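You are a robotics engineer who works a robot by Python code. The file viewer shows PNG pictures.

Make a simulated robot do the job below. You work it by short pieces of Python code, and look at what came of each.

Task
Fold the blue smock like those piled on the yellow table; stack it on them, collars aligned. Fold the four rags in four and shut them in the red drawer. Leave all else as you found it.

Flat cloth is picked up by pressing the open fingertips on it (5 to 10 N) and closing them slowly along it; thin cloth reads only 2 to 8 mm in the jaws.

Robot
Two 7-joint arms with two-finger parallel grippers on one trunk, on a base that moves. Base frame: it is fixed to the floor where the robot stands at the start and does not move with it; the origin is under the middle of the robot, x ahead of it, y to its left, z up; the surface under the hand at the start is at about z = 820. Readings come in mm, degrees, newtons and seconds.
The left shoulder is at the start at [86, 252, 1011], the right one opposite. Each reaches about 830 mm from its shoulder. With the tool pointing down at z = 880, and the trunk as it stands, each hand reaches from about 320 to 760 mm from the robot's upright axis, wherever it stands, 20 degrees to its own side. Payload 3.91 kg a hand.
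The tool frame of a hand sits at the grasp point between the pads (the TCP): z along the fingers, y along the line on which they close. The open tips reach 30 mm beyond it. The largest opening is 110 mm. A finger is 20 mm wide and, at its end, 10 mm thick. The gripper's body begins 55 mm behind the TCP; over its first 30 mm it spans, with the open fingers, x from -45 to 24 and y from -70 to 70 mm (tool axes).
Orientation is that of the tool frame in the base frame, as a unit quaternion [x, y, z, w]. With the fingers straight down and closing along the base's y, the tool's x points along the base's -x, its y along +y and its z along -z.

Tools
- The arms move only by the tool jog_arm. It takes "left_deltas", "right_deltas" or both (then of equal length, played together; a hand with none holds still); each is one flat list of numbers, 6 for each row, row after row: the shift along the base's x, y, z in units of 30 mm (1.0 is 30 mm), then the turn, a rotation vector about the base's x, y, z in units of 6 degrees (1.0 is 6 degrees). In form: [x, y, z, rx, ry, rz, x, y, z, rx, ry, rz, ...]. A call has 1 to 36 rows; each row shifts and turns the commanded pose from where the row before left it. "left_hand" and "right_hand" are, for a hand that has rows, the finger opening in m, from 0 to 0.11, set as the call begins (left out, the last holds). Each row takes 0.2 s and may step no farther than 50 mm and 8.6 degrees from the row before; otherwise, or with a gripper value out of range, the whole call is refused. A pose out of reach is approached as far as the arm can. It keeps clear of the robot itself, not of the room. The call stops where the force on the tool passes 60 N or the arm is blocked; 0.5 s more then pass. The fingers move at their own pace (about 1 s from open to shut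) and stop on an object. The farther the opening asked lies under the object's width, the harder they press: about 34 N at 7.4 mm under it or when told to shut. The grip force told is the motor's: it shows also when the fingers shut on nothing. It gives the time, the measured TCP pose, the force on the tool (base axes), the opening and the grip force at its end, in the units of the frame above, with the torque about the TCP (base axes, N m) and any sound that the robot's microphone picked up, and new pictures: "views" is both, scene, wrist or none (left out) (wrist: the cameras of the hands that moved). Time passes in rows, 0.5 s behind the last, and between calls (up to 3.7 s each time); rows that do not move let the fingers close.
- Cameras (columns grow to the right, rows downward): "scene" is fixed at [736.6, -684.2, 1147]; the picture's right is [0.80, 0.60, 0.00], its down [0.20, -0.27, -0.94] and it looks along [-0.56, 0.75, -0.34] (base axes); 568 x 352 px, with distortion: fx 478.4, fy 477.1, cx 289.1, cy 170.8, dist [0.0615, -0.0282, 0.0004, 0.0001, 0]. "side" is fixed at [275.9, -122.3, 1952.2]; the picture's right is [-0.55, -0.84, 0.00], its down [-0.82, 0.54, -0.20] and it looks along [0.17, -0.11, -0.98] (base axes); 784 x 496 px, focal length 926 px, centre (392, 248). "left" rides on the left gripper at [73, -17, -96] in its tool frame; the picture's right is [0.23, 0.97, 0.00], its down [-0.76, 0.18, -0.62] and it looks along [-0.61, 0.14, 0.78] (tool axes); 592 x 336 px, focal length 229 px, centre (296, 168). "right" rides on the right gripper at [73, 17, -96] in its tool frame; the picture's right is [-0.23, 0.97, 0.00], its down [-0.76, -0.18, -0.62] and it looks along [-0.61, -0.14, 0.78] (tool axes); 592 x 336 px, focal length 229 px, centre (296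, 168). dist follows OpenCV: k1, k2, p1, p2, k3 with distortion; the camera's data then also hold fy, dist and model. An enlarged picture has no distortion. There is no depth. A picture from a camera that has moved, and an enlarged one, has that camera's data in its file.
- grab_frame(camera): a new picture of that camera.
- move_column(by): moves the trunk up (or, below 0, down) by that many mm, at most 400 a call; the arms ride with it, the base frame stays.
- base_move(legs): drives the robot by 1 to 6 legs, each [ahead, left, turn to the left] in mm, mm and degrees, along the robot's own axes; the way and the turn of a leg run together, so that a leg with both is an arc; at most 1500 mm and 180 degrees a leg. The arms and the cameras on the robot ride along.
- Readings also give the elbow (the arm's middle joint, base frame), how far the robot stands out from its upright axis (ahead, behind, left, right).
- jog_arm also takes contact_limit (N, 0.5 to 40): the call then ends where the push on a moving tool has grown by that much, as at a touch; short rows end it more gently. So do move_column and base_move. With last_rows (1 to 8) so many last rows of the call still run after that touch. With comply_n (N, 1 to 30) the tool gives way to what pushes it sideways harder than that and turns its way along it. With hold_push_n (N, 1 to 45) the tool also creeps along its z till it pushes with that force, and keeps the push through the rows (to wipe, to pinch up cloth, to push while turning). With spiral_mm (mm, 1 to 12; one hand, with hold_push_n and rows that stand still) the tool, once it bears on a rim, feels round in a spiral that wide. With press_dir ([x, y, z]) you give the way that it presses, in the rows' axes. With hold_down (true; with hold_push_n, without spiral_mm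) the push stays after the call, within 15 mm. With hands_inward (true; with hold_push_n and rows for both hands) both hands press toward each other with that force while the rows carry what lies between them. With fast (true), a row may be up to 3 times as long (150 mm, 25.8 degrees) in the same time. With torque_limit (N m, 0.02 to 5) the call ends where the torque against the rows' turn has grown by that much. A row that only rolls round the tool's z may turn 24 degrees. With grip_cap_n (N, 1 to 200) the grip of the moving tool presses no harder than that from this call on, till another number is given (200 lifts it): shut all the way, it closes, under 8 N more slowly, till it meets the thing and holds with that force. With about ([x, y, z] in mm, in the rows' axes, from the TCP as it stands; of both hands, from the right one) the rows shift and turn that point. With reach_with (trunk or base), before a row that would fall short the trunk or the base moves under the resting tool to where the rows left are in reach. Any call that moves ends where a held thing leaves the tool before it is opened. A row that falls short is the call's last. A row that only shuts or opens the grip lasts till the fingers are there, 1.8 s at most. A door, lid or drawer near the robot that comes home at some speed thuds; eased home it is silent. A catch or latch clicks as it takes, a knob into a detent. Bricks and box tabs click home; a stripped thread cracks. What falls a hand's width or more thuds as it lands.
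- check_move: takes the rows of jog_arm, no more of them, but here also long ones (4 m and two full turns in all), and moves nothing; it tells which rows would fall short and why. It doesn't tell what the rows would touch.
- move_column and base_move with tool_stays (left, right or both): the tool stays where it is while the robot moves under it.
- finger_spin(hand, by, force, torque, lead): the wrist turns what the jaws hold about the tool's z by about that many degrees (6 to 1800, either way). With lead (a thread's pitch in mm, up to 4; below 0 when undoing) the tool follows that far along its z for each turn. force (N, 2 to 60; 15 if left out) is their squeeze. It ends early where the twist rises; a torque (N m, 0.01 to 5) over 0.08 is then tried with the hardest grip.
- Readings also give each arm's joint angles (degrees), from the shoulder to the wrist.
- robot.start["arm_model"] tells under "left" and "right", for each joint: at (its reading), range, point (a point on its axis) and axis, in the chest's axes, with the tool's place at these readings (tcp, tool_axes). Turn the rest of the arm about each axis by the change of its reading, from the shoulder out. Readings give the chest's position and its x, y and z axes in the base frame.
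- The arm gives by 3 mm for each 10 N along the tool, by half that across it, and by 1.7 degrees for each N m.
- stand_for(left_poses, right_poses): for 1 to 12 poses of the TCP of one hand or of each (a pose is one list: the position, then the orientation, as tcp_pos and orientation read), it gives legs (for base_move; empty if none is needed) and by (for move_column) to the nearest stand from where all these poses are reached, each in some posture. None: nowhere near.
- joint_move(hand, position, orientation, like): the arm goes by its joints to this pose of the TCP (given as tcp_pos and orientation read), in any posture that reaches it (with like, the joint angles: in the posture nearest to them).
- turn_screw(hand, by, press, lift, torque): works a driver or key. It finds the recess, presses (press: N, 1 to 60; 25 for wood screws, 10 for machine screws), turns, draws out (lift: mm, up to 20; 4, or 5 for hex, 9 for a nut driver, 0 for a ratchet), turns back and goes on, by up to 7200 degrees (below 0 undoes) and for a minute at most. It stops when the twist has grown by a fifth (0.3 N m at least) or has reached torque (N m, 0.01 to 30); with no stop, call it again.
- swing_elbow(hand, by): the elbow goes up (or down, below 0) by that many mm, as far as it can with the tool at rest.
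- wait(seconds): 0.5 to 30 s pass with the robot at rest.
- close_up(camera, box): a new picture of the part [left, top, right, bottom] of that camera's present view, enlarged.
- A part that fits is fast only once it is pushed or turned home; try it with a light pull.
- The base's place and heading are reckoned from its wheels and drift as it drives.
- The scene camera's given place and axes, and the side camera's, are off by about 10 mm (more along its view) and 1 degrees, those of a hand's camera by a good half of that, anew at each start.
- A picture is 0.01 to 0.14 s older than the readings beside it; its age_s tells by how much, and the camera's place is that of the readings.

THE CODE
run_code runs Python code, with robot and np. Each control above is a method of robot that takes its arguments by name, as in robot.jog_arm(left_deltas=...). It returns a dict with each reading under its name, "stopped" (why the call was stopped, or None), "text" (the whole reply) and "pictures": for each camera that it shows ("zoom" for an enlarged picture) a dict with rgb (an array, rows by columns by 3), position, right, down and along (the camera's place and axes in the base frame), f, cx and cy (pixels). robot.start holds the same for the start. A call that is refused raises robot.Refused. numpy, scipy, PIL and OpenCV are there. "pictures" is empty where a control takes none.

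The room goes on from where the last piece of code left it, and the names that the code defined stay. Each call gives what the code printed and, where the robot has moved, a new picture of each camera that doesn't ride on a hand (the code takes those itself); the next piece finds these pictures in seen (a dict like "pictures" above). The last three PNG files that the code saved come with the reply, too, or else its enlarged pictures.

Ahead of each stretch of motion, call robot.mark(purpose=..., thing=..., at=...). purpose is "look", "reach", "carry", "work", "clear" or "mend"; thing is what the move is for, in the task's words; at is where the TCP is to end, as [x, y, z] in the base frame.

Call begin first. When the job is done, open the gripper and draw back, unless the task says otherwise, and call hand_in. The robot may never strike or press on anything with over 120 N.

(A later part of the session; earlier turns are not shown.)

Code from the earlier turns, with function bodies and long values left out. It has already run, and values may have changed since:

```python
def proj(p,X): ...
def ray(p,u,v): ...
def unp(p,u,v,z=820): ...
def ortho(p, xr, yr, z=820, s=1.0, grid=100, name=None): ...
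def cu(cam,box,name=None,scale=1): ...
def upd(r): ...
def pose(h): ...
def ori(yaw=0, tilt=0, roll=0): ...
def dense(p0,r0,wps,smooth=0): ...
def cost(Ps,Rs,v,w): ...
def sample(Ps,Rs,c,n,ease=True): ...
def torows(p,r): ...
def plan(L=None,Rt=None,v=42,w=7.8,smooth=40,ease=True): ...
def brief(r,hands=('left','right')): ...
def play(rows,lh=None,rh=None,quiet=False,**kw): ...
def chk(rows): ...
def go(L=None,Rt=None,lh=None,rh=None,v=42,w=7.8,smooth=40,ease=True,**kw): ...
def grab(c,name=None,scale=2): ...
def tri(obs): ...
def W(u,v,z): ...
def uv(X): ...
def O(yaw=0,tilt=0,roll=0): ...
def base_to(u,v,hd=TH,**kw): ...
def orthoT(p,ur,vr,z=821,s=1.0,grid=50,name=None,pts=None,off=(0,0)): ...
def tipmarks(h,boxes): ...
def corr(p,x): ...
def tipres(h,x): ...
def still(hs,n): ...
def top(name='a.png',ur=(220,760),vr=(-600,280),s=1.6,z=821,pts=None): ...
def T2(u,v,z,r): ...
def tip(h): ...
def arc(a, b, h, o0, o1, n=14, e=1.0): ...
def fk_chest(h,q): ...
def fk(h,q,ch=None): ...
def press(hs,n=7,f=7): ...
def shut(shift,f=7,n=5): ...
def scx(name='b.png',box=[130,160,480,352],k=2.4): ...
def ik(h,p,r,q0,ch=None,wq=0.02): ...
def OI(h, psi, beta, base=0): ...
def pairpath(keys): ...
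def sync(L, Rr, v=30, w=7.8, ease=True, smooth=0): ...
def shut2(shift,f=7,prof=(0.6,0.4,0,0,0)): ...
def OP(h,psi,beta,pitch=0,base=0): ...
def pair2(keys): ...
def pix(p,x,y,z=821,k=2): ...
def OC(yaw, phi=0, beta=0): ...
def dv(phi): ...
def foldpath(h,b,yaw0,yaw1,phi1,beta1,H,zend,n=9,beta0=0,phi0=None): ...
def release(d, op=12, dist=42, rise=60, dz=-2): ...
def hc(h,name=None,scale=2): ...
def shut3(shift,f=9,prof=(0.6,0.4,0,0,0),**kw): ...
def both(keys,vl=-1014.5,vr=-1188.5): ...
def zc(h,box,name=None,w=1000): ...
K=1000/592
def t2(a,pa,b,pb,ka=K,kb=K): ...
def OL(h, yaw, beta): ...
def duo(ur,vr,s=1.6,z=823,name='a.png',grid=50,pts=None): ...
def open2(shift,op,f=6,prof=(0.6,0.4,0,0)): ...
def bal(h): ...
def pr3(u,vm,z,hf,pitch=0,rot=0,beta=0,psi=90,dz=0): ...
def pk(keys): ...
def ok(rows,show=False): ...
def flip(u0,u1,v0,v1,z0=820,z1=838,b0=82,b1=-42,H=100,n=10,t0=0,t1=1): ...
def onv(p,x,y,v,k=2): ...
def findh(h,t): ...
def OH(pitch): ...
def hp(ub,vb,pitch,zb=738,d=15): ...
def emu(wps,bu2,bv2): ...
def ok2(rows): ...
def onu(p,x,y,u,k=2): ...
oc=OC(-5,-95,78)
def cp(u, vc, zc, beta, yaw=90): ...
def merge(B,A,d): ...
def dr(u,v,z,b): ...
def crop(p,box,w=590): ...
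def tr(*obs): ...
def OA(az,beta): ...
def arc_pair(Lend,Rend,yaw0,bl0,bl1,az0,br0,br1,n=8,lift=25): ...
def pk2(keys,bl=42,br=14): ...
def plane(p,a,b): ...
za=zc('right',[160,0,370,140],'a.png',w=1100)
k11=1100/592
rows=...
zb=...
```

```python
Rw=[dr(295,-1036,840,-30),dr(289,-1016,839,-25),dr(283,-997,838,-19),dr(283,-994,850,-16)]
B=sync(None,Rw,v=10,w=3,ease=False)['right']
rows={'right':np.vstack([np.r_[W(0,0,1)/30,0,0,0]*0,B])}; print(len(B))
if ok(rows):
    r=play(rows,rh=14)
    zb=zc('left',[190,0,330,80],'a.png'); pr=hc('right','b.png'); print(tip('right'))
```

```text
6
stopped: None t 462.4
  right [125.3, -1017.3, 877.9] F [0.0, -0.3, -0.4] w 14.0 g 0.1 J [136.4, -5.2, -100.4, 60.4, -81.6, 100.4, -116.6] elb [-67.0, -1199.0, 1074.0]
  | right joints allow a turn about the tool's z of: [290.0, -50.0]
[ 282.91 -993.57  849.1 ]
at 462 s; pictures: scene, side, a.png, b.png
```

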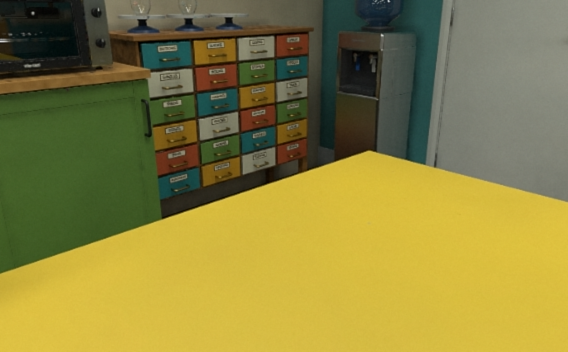

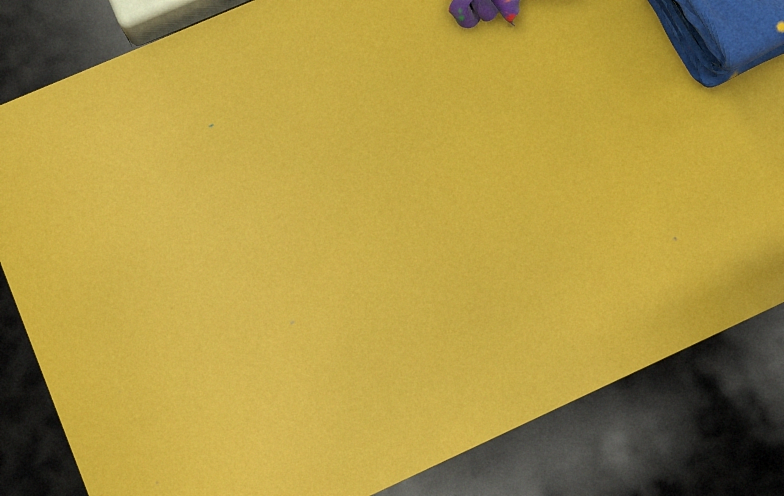

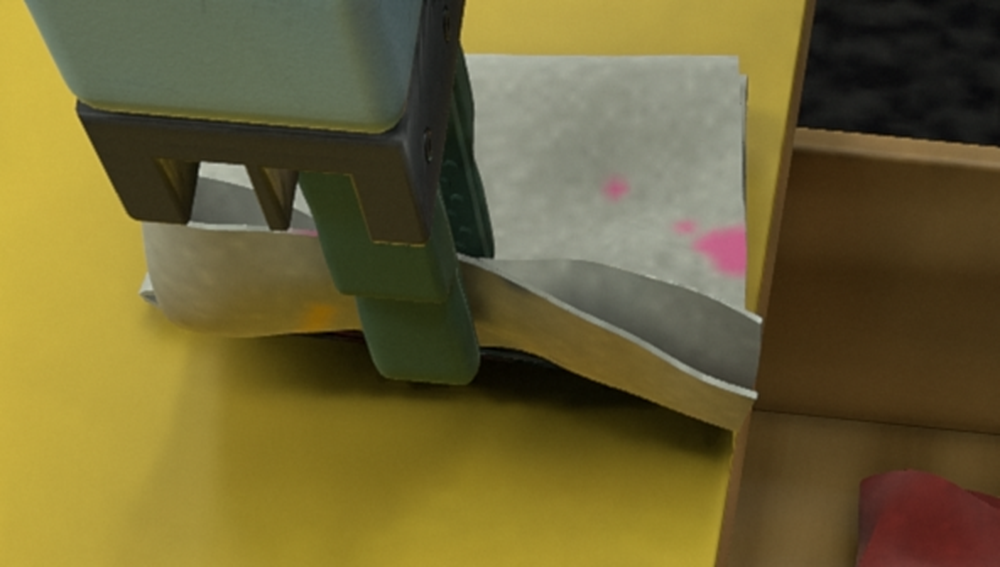

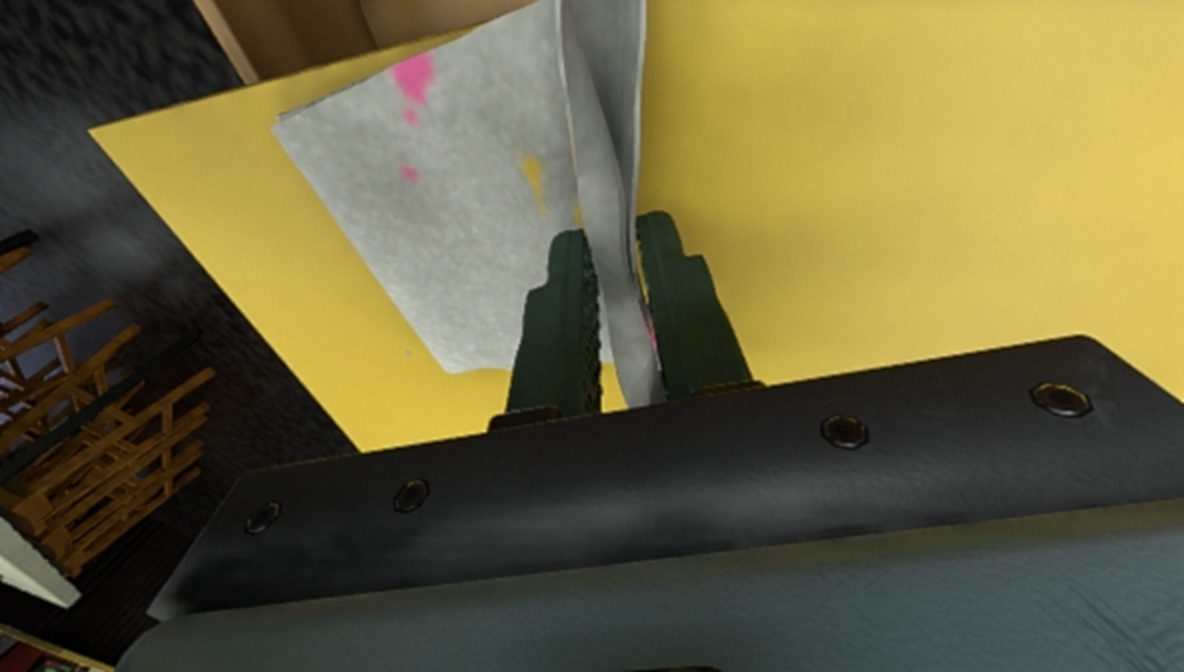

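```python
robot.mark(purpose='mend',thing='grey rag',at=[float(x) for x in dr(296,-1051,841,-30)[0]])
r=play(still(['right'],1),rh=0)
zb=zc('left',[190,0,330,80],'a.png'); pr=hc('right','b.png'); za=zc('right',[240,60,380,200],'c.png',w=900); print(tip('right'))
p0,r0=pose('right')
for d in (0,10,20,30): print(d,(proj(za,p0+r0.apply([10,0,30-d]))*900/592).round(),(proj(zb,p0+r0.apply([10,0,30-d]))*K).round())
```

```text
stopped: None t 463.4
  right [125.3, -1017.3, 877.7] F [0.0, -0.2, -0.3] w 3.0 g 34.1 J [136.4, -5.2, -100.5, 60.4, -81.6, 100.4, -116.6] elb [-67.0, -1199.0, 1074.0]
  | right joints allow a turn about the tool's z of: [290.0, -50.0]
[ 282.91 -993.57  848.9 ]
0 [429. 181.] [486. 337.]
10 [431. 210.] [478. 303.]
20 [433. 242.] [469. 267.]
30 [435. 279.] [460. 229.]
at 464 s; pictures: scene, side, a.png, b.png, c.png
```

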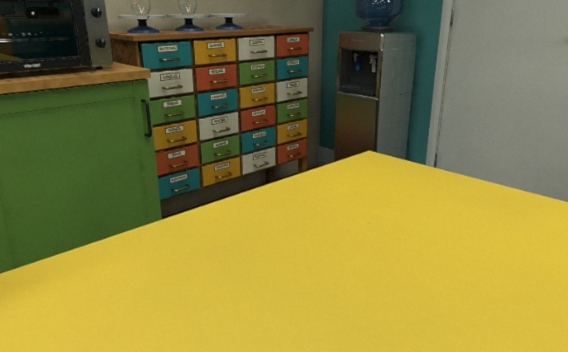

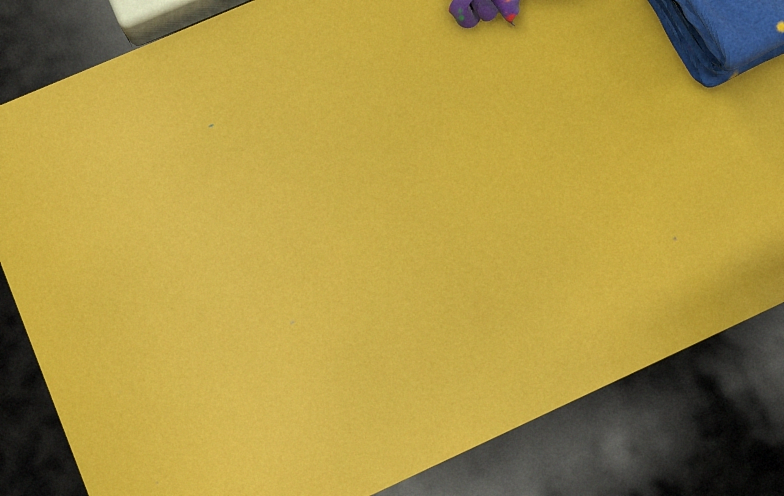

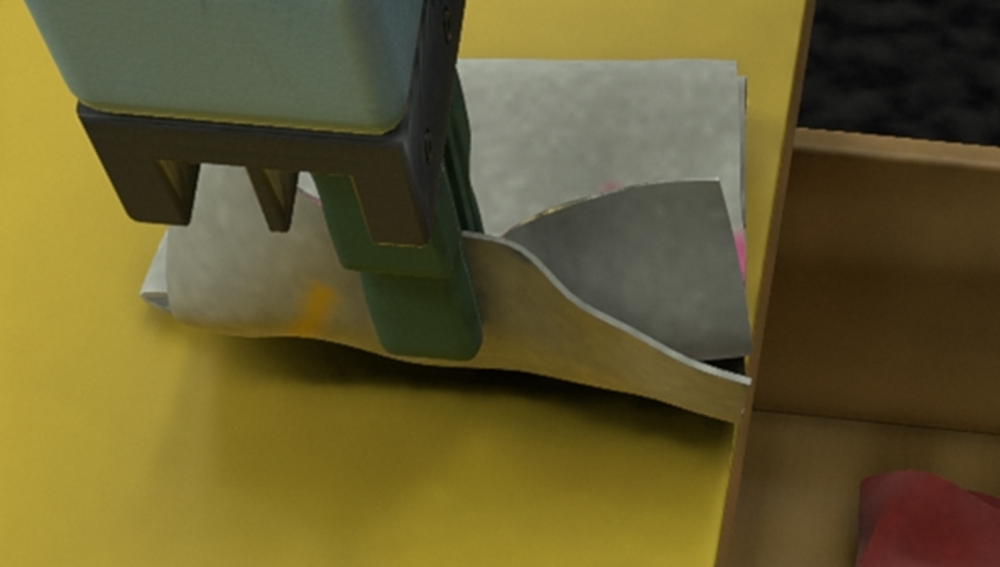

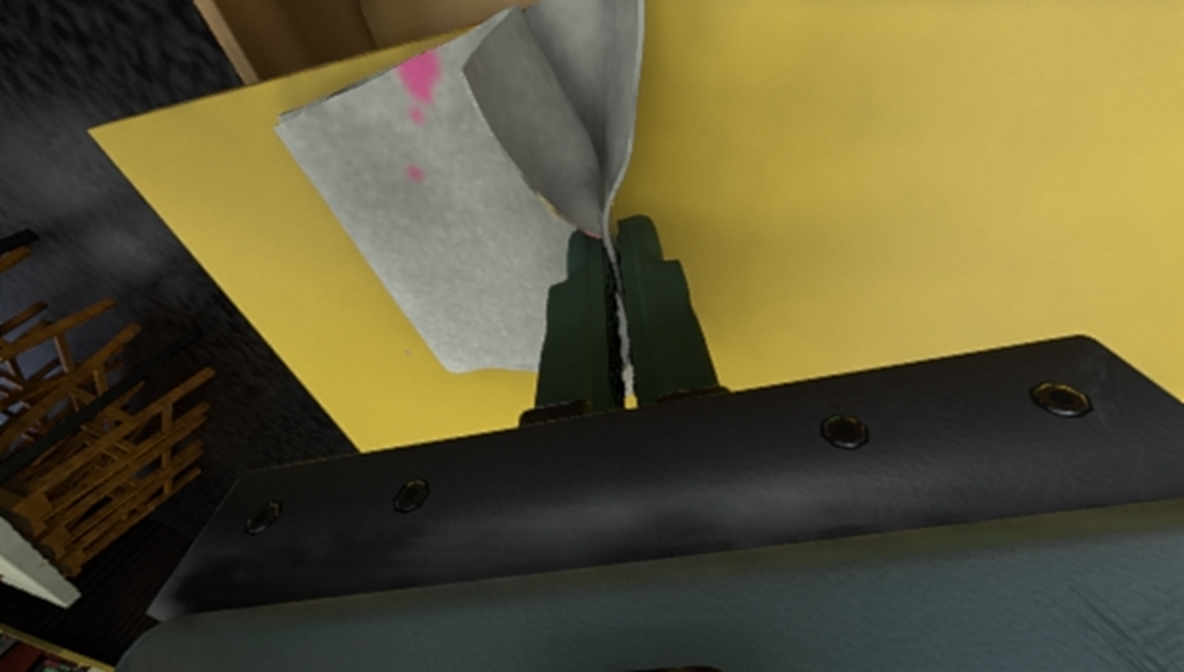

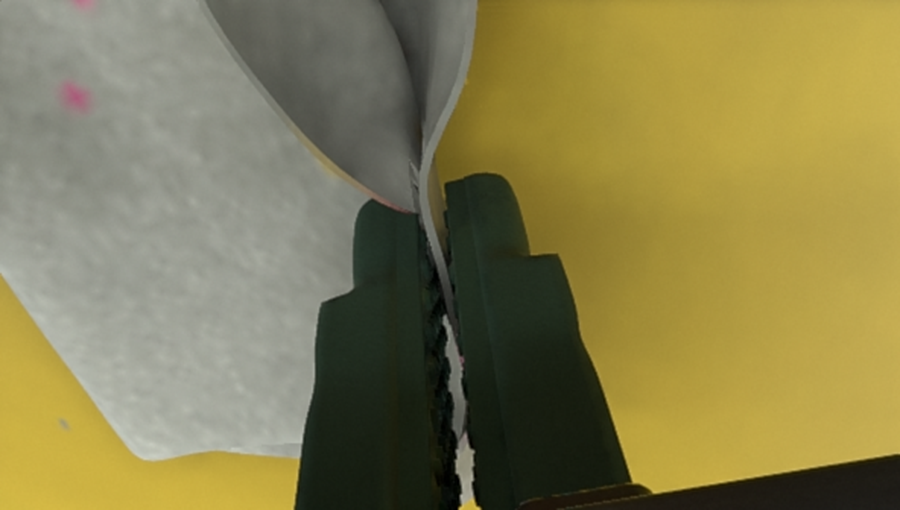

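```python
Rw=[dr(287,-1020,890,-18),dr(292,-1058,922,-20),dr(295,-1084,912,-24),dr(296,-1074,878,-30),dr(296,-1058,840,-34)]
rows=plan(Rt=Rw,v=20,w=6,smooth=15)
if ok(rows):
    r=play(rows)
    zb=zc('left',[190,0,330,80],'a.png'); pr=hc('right','b.png'); print(tip('right'))
```

```text
stopped: None t 466.5
  right [129.7, -1074.3, 865.1] F [-0.4, -0.1, -0.4] w 3.0 g 33.7 J [140.0, -8.6, -116.4, 57.1, -78.5, 104.3, -121.6] elb [-70.2, -1181.9, 1085.9]
  | right joints allow a turn about the tool's z of: [100.0, -50.0]
[  296.13 -1057.38   840.11]
at 466 s; pictures: scene, side, a.png, b.png
```

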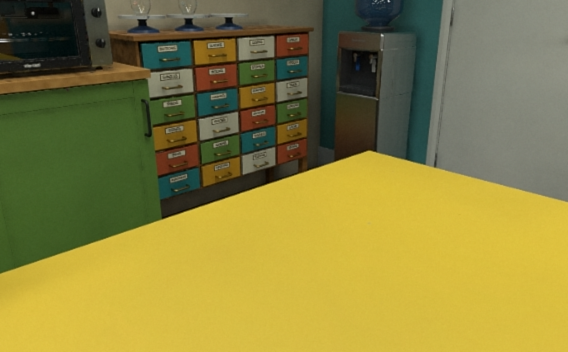

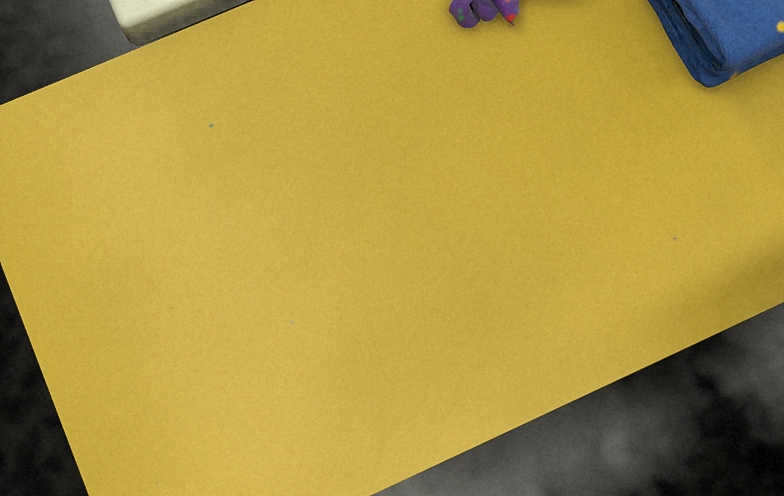

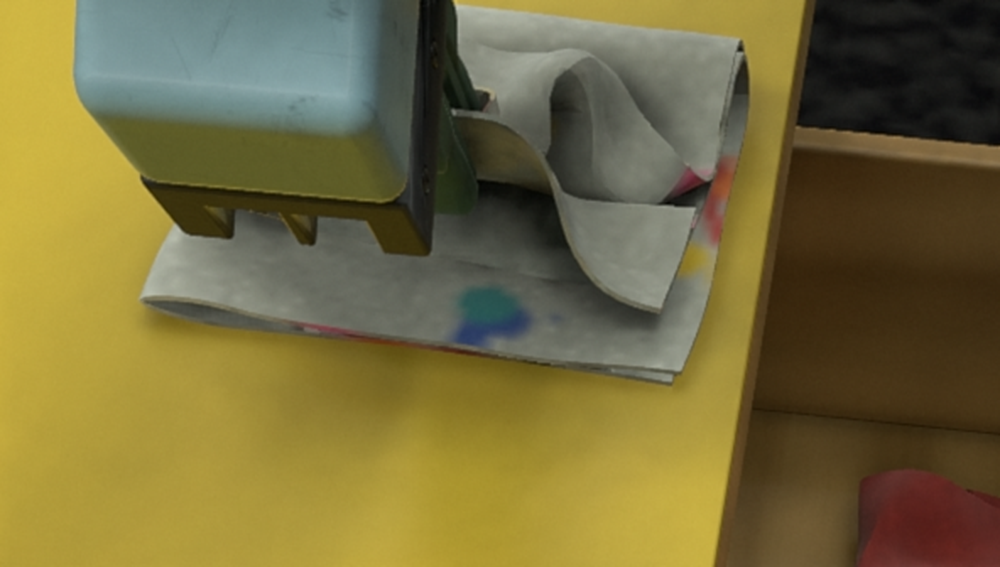

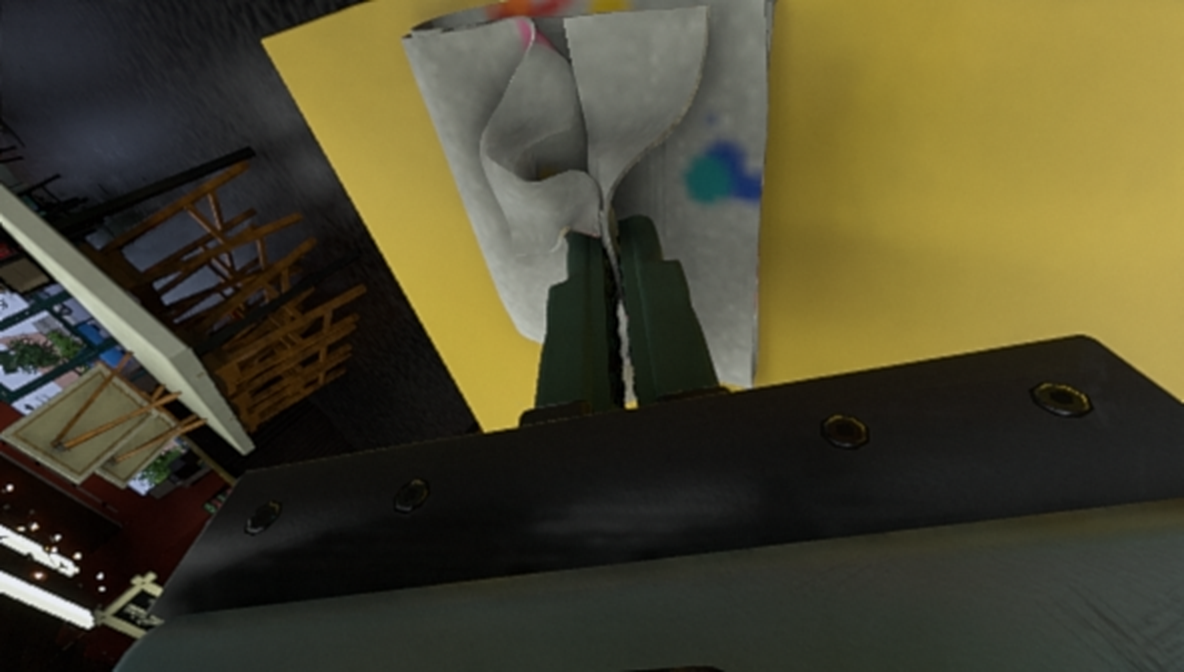

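```python
za=zc('right',[190,0,370,140],'a.png',w=1100); zb=zc('left',[245,0,305,50],'b.png',w=1000)
```

```text
at 466 s; pictures: a.png, b.png
```

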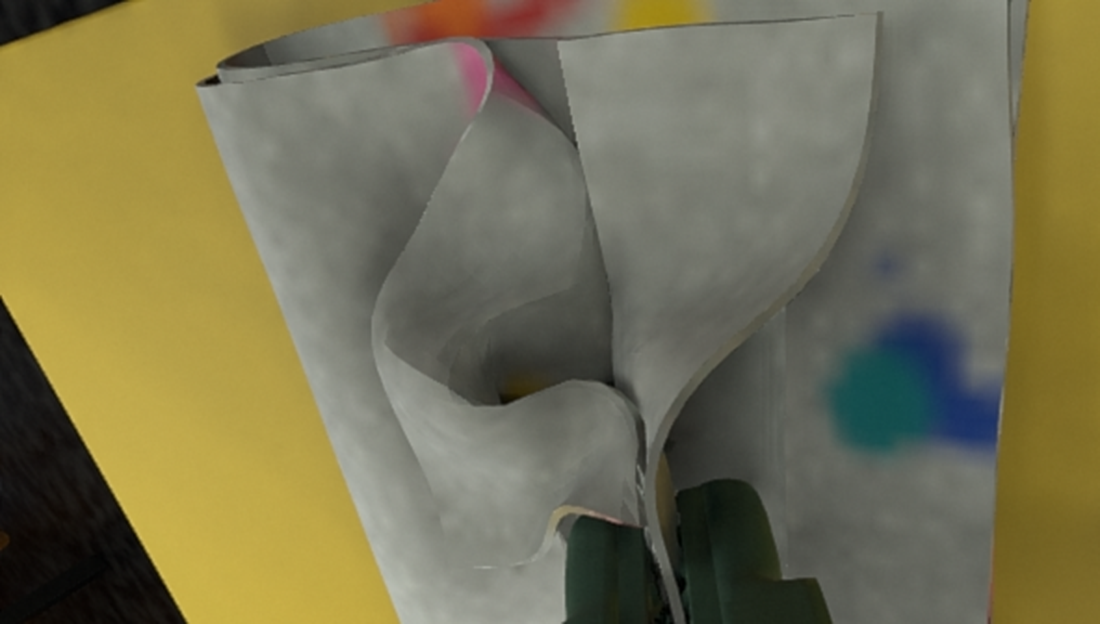

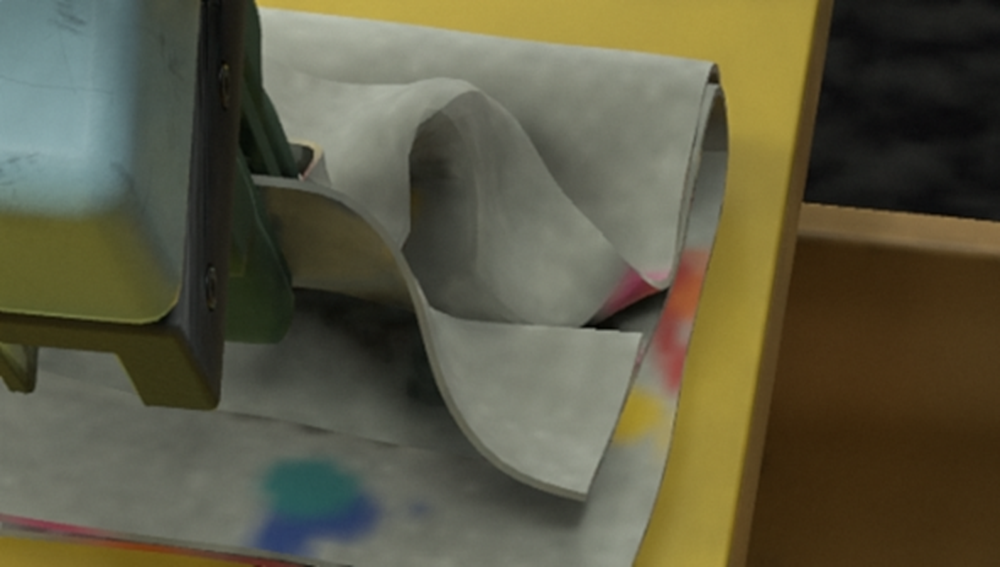

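```python
k11=1100/592
for n,a_,b_ in [('inner corner',(880,14),(585,497)),('tuck',(560,41),(641,333)),('pink turn',(487,45),(668,288)),('fold out',(198,86),(713,63)),('fold in',(220,70),(720,85)),('teal',(882,398),(312,487)),('loop',(378,335),(455,82))]:
    print(n,t2(za,a_,zb,b_,k11,K),pix(za,*a_,828,k11).round())
print(pix(za,1000,480,824,k11),pix(za,1012,100,824,k11),pix(za,785,400,824,k11),pix(za,470,567,832,k11))
```

```text
inner corner (array([  240.6, -1025. ,   835.5]), 0.4) [  242. -1028.]
tuck (array([  236.6, -1057.9,   838. ]), 0.9) [  238. -1065.]
pink turn (array([  234.5, -1066.7,   839.2]), 2.6) [  236. -1076.]
fold out (array([  231.2, -1100.2,   851.3]), 2.1) [  233. -1131.]
fold in (array([  230.1, -1097.2,   849.9]), 2.7) [  232. -1125.]
teal (array([  279.9, -1031.3,   828.2]), 1.9) [  279. -1031.]
loop (array([  262.9, -1083.3,   854.3]), 6.0) [  269. -1113.]
[  290.94 -1018.79] [  251.14 -1017.27] [  281.07 -1046.09] [  307.84 -1107.2 ]
at 466 s; pictures: none, as the robot has not moved
```

```python
Rw=[dr(296,-1068,895,-15),dr(296,-1108,932,12),dr(296,-1168,925,42),dr(296,-1215,893,66),T2(296,-1245,862,oc)]
B=plan(Rt=Rw,v=28,w=7,smooth=20)['right']
A=plan(L=[T2(270,-935,915,OC(90,90,50))],v=22,w=6)['left']
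rows=merge(A,B,0); rows['left']=np.vstack([np.zeros((len(B)-len(A),6)),A]) if len(B)>len(A) else rows['left']
print(len(A),len(B))
if ok(rows):
    robot.mark(purpose='mend',thing='grey rag',at=[float(x) for x in Rw[-1][0]])
    r=play(rows,lh=50)
    pl=hc('left','a.png'); pr=hc('right','b.png'); print(tip('left'),tip('right'))
```

```text
10 18
stopped: None t 470.5
  left [124.5, -943.3, 934.2] F [-0.1, -0.1, 0.1] w 49.9 g 0.1 J [116.4, 41.9, -70.7, 95.7, -63.7, 64.7, -41.0] elb [-21.9, -552.8, 984.0]
  right [90.2, -1305.5, 868.5] F [-0.1, 2.2, -0.8] w 3.0 g 33.6 J [87.6, 55.5, -50.3, 78.9, -35.4, 71.0, -172.3] elb [-262.0, -1493.0, 903.0]
  | left joints allow a turn about the tool's z of: [130.0, -260.0] | right joints allow a turn about the tool's z of: [360.0, 0.0]
[ 270.44 -935.14  914.85] [  295.73 -1246.1    862.13]
at 471 s; pictures: scene, side, a.png, b.png
```

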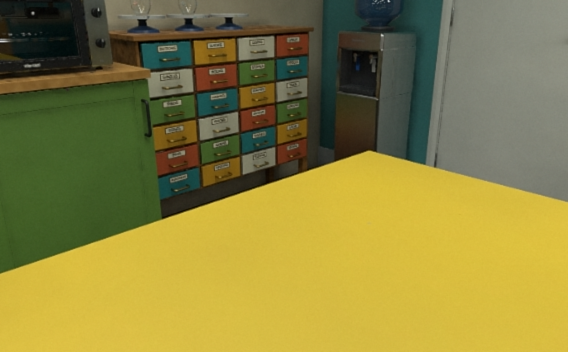

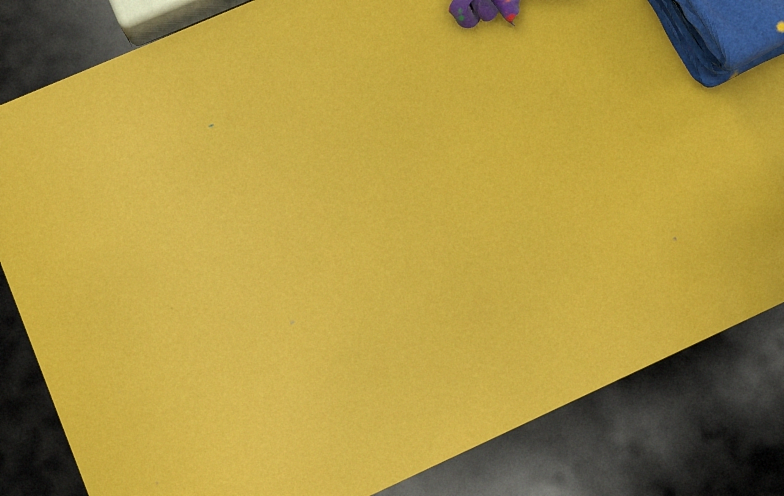

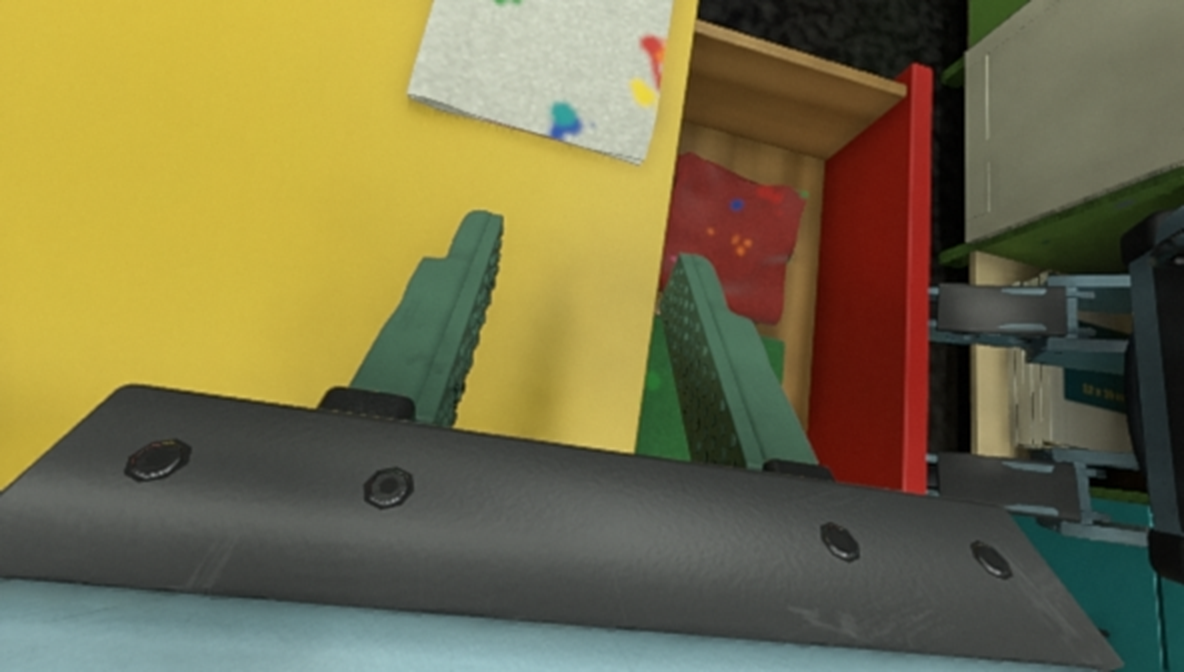

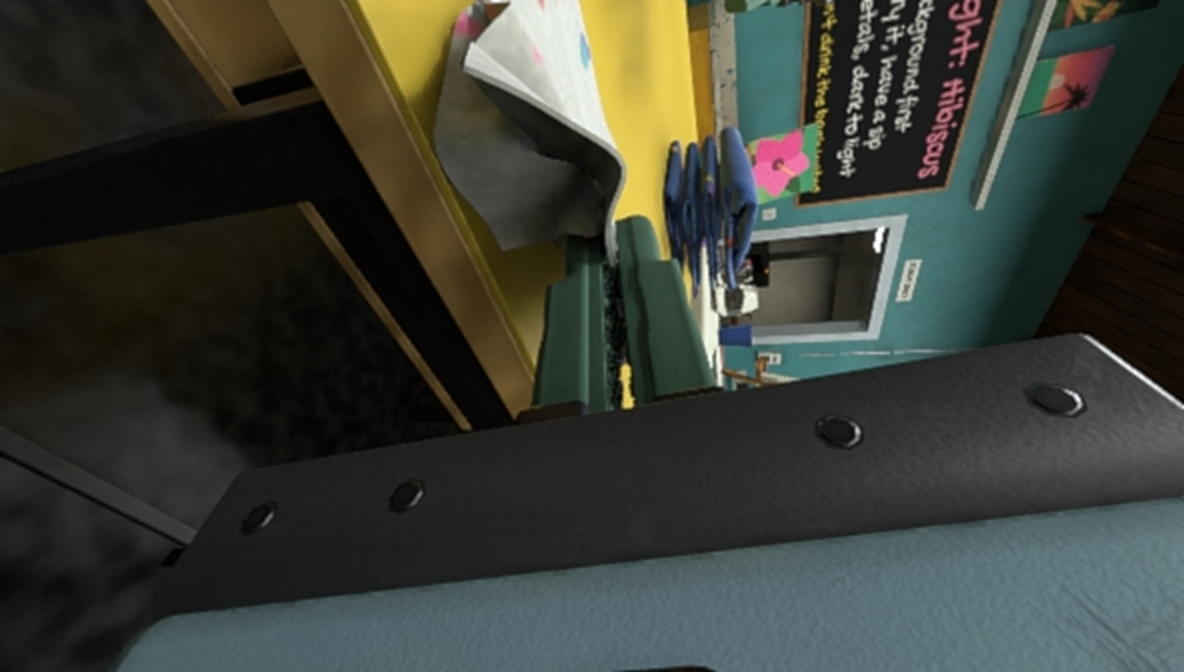

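```python
Rw=[T2(297,-1278,850,oc),T2(297,-1280,812,oc)]
Lw=[T2(290,-1060,880,OC(90,90,42)),cp(297,-1120,840,36)]
B=plan(Rt=Rw,v=16,smooth=15)['right']; A=plan(L=Lw,v=34,w=6)['left']
rows=merge(A,B,0); print(len(A),len(B))
if ok(rows):
    robot.mark(purpose='mend',thing='grey rag',at=[float(x) for x in Rw[-1][0]])
    r=play(rows,lh=50)
    pl=hc('left','a.png'); pr=hc('right','b.png'); print(tip('left'),tip('right'))
```

```text
8 6
stopped: None t 472.9
  left [119.8, -1142.8, 870.2] F [0.3, -0.4, 0.0] w 49.9 g 0.0 J [121.8, 7.4, -83.3, 71.2, -78.2, 62.7, -29.9] elb [16.1, -749.0, 1000.1]
  right [86.0, -1338.3, 817.6] F [-0.1, 2.1, -0.5] w 3.0 g 34.1 J [73.6, 46.3, -27.0, 70.3, -50.7, 83.3, -172.6] elb [-263.0, -1462.1, 843.9]
  | left joints allow a turn about the tool's z of: [140.0, -210.0] | right joints allow a turn about the tool's z of: [360.0, 0.0]
[  297.29 -1127.69   845.98] [  297.06 -1279.16   811.32]
at 473 s; pictures: scene, side, a.png, b.png
```

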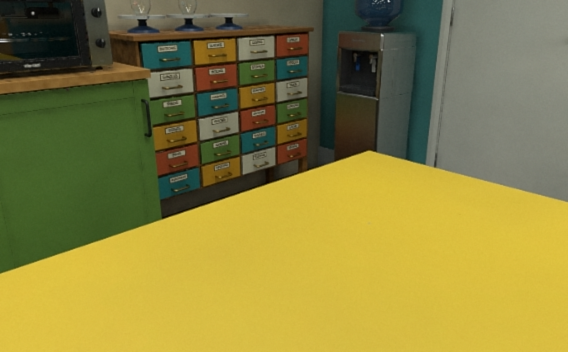

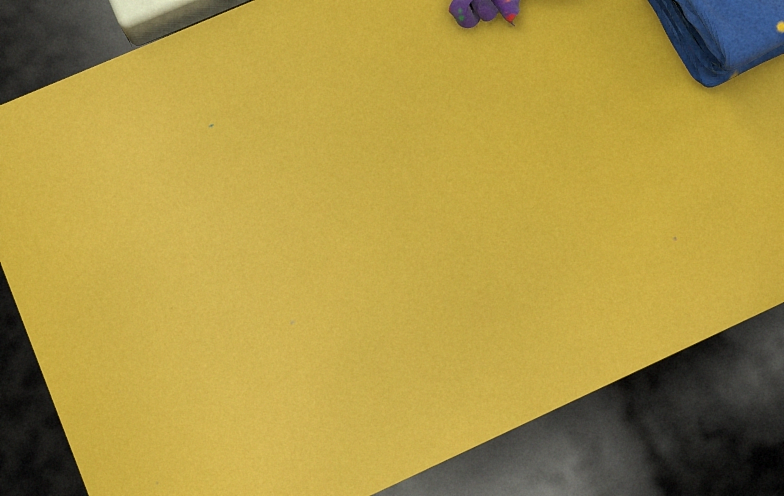

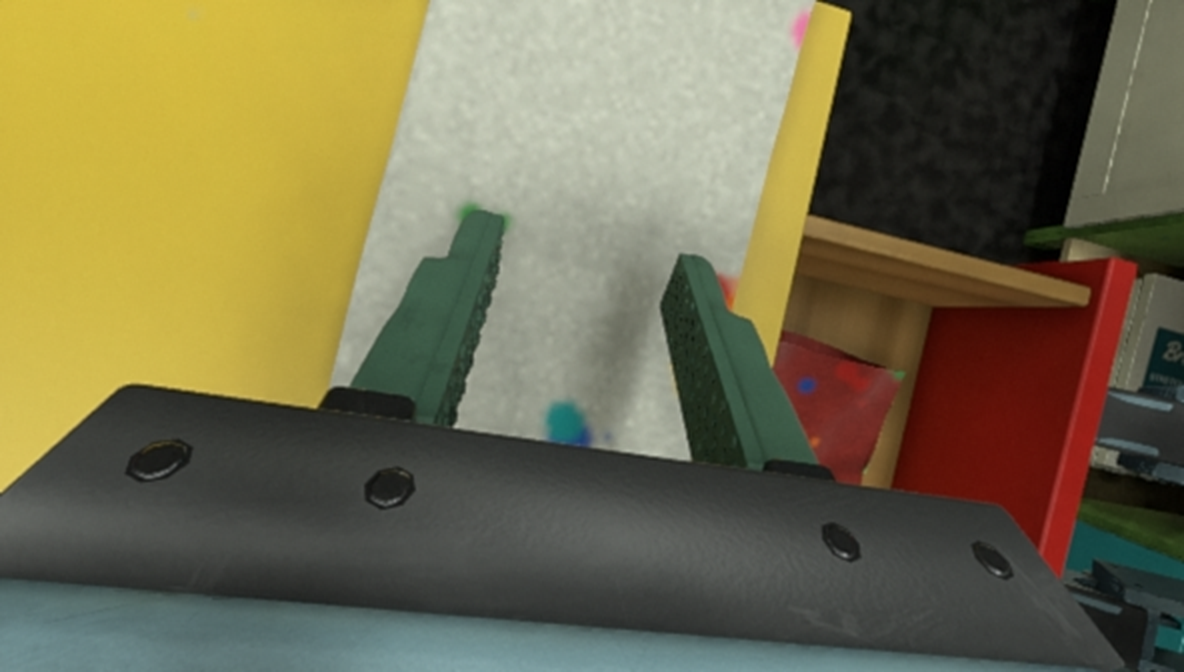

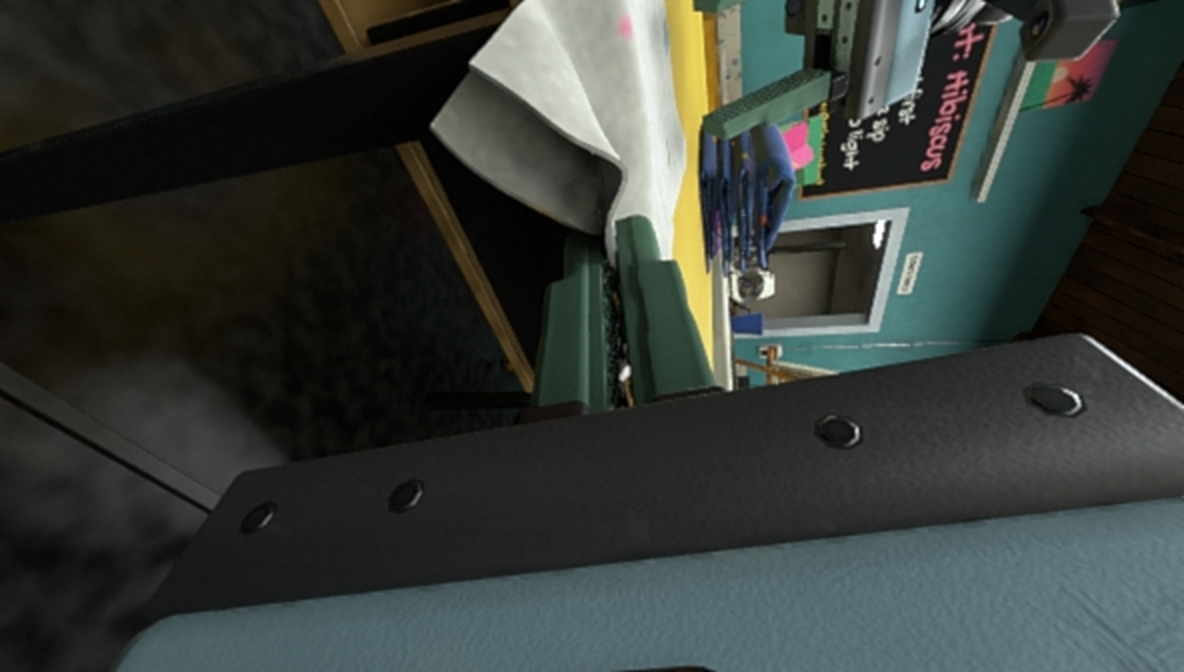

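```python
tl=pix(pl,565,417,824); print('teal',tl,'hems',pix(pl,800,40,824),pix(pl,745,260,824),pix(pl,428,5,824),pix(pl,340,350,824))
shift=(-1030)-tl[1]; print(shift)
robot.mark(purpose='mend',thing='grey rag',at=[float(x) for x in cp(297,-1120+shift,824,36)[0]])
r=play(plan(L=[cp(297,-1120,827,36)],v=12),quiet=True)
r=play(still(['left'],4),hold_push_n=5,press_dir=[0,0,-1]); print(tip('left'))
r=play({'right':np.array([np.zeros(6),np.r_[W(-3,-4,0)/30,0,0,0],np.r_[W(-7,-10,0)/30,0,0,0]])},rh=58)
pr=hc('right','b.png')
```

```text
teal [  293.34 -1076.6 ] hems [  235.53 -1222.81] [  239.79 -1142.83] [  360.89 -1200.6 ] [  369.57 -1086.82]
46.59873945999652
stopped: None t 474.7
  left [119.4, -1143.3, 850.4] F [-0.1, 0.4, 4.4] w 49.8 g 0.1 J [119.9, 7.2, -83.9, 70.7, -78.8, 61.6, -30.7] elb [15.0, -750.0, 988.0]
  | left joints allow a turn about the tool's z of: [140.0, -210.0]
[  296.69 -1128.28   826.2 ]
stopped: None t 476.8
  right [73.2, -1350.4, 818.4] F [-0.1, 2.1, -0.3] w 57.6 g 0.0 J [71.3, 47.5, -23.9, 71.6, -51.0, 84.8, -172.3] elb [-273.9, -1467.2, 842.0]
  | right joints allow a turn about the tool's z of: [360.0, 0.0]
at 478 s; pictures: scene, side, b.png
```

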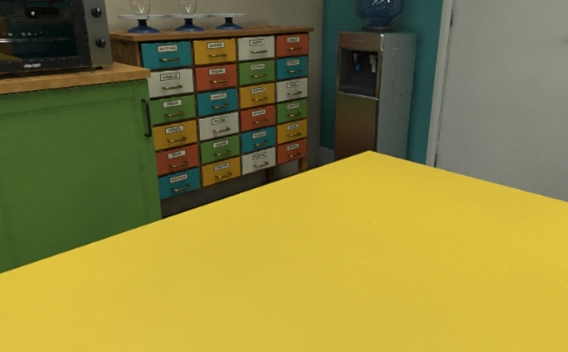

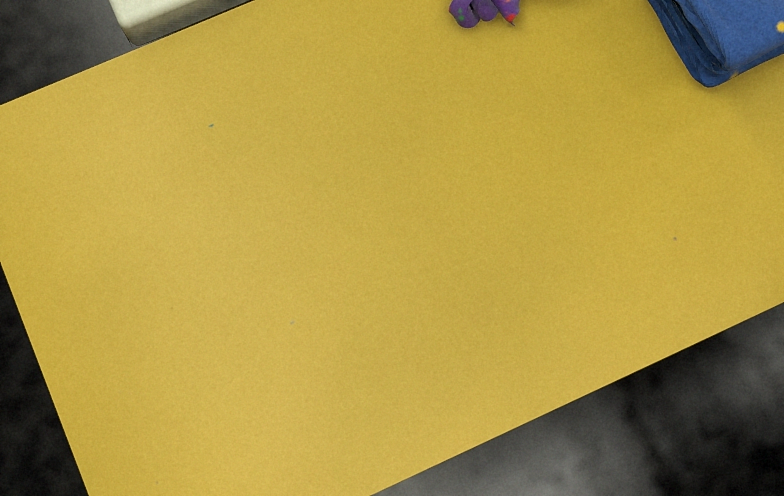

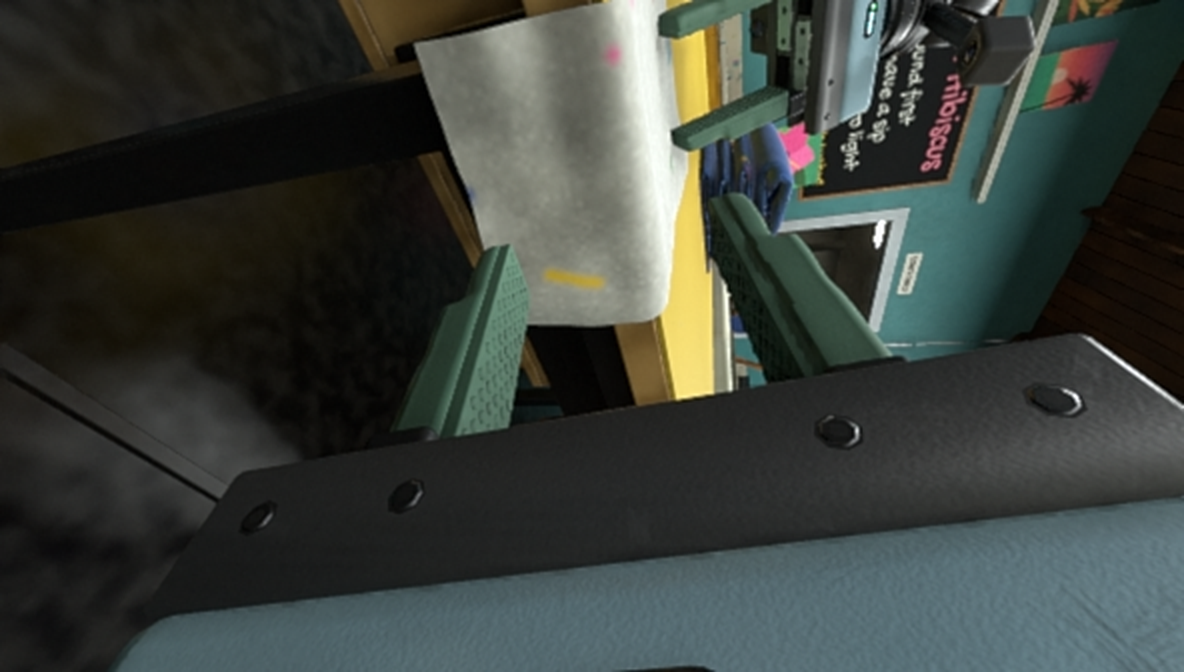

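```python
rows={'left':np.array([np.r_[W(0,46*k,0)/30,0,0,0] for k in(.15,.25,.25,.25,.1)])}
r=play(rows,hold_push_n=5,press_dir=[0,0,-1]); print(tip('left'))
pl=hc('left','a.png'); pr=hc('right','b.png')
```

```text
stopped: None t 480.6
  left [126.0, -1098.8, 850.3] F [0.1, -1.6, 4.1] w 49.9 g 0.1 J [119.2, 14.6, -83.0, 77.3, -78.3, 62.2, -31.6] elb [17.0, -707.1, 985.2]
  | left joints allow a turn about the tool's z of: [140.0, -210.0]
[  296.32 -1083.43   826.2 ]
at 481 s; pictures: scene, side, a.png, b.png
```

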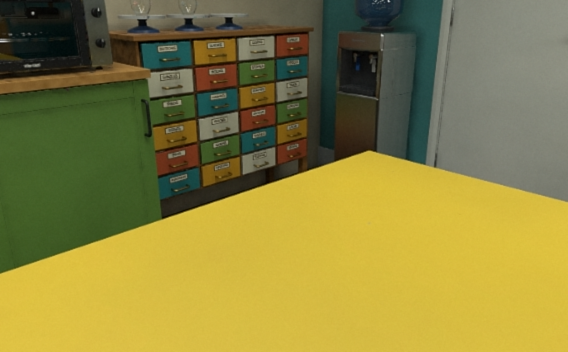

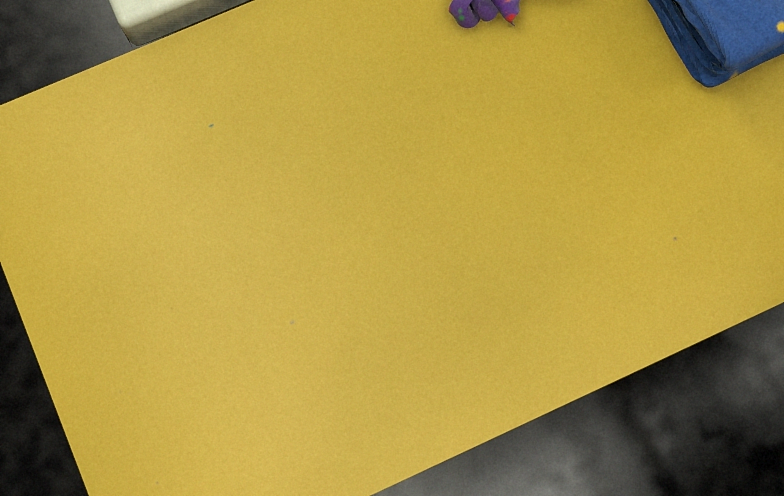

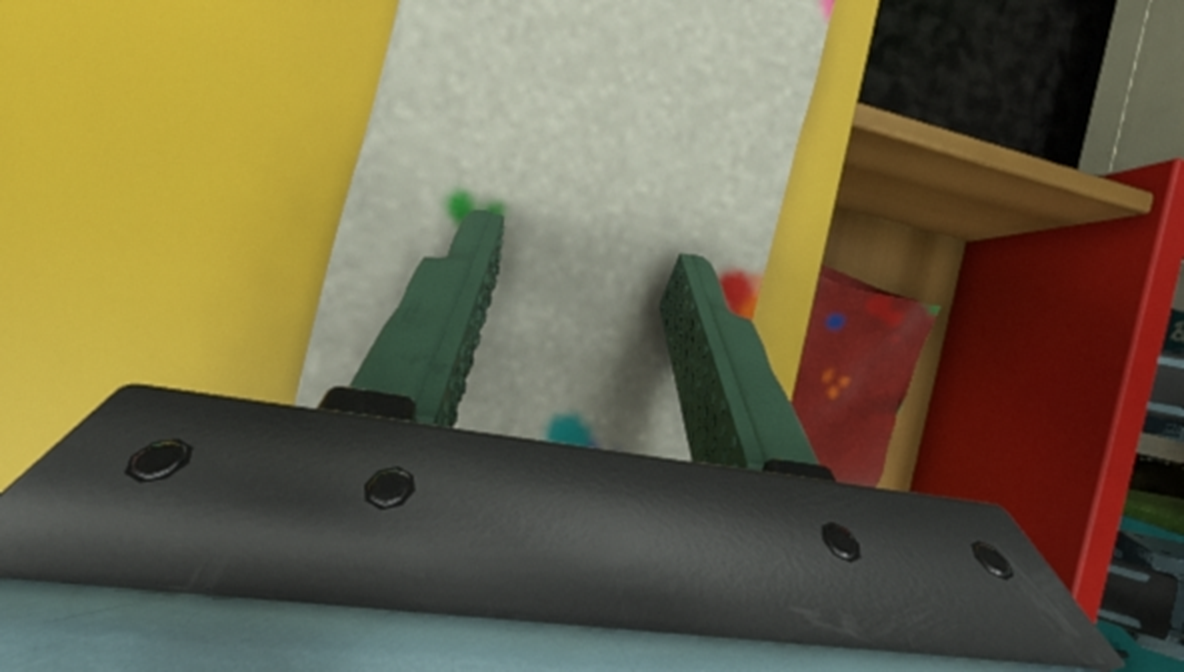

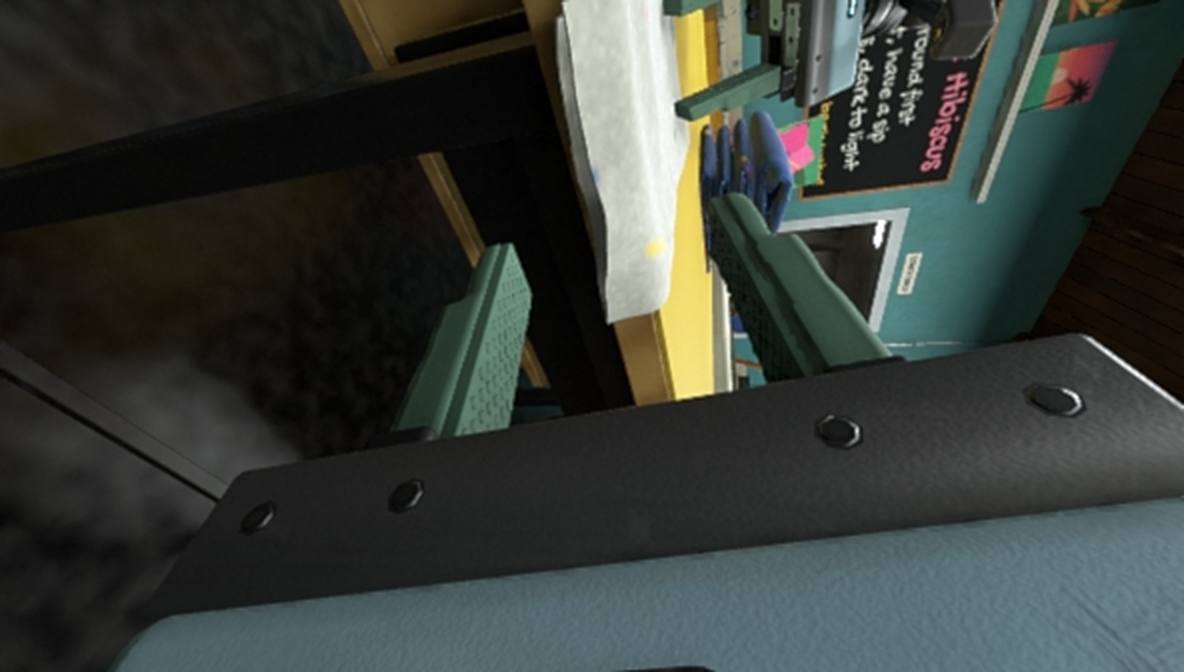

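```python
for xy in [(609,322),(592,180),(560,20)]: print([tuple(onv(pr,*xy,v)) for v in(-1255,-1262,-1268)])
print(pix(pl,828,5,824),pix(pl,765,270,824),pix(pl,398,5,824),pix(pl,300,390,824))
Rw=[T2(286,-1247,815,oc)]
pL,rL=pose('left')
Lw=[(pL+[0,0,30],rL),T2(260,-930,930,OP('left',90,52,5)),T2(200,-790,965,OP('left',90,66,10))]
B=plan(Rt=Rw,v=16)['right']; A=plan(L=Lw,v=40,w=6,smooth=20)['left']
robot.mark(purpose='reach',thing='grey rag',at=[float(x) for x in Rw[-1][0]])
if ok({'right':B}):
    r=play({'right':B}); pr=hc('right','a.png')
    r=play(still(['right'],1),rh=0); pr=hc('right','b.png'); print(tip('right'))
```

```text
[(np.float64(353.2), np.float64(-1255.0), np.float64(788.4)), (np.float64(346.6), np.float64(-1262.0), np.float64(791.1)), (np.float64(340.9), np.float64(-1268.0), np.float64(793.5))]
[(np.float64(282.1), np.float64(-1255.0), np.float64(798.7)), (np.float64(278.8), np.float64(-1262.0), np.float64(800.9)), (np.float64(275.9), np.float64(-1268.0), np.float64(802.8))]
[(np.float64(233.0), np.float64(-1255.0), np.float64(801.9)), (np.float64(231.9), np.float64(-1262.0), np.float64(804.0)), (np.float64(230.9), np.float64(-1268.0), np.float64(805.8))]
[  236.7  -1178.27] [  240.4  -1093.02] [  361.55 -1143.04] [  369.76 -1032.87]
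stopped: None t 482.3
  right [80.8, -1305.6, 820.7] F [-0.1, 2.1, -0.4] w 57.6 g 0.0 J [70.5, 45.2, -25.1, 77.6, -52.9, 79.4, -168.5] elb [-270.1, -1456.9, 831.7]
  | right joints allow a turn about the tool's z of: [360.0, -10.0]
stopped: None t 483.3
  right [80.3, -1305.7, 821.5] F [0.0, 2.2, 0.4] w 2.9 g 34.3 J [70.4, 45.3, -25.0, 77.8, -52.8, 79.3, -168.5] elb [-269.9, -1457.9, 831.9]
  | right joints allow a turn about the tool's z of: [360.0, -10.0]
[  286.08 -1247.82   815.3 ]
at 483 s; pictures: scene, side, a.png, b.png
```

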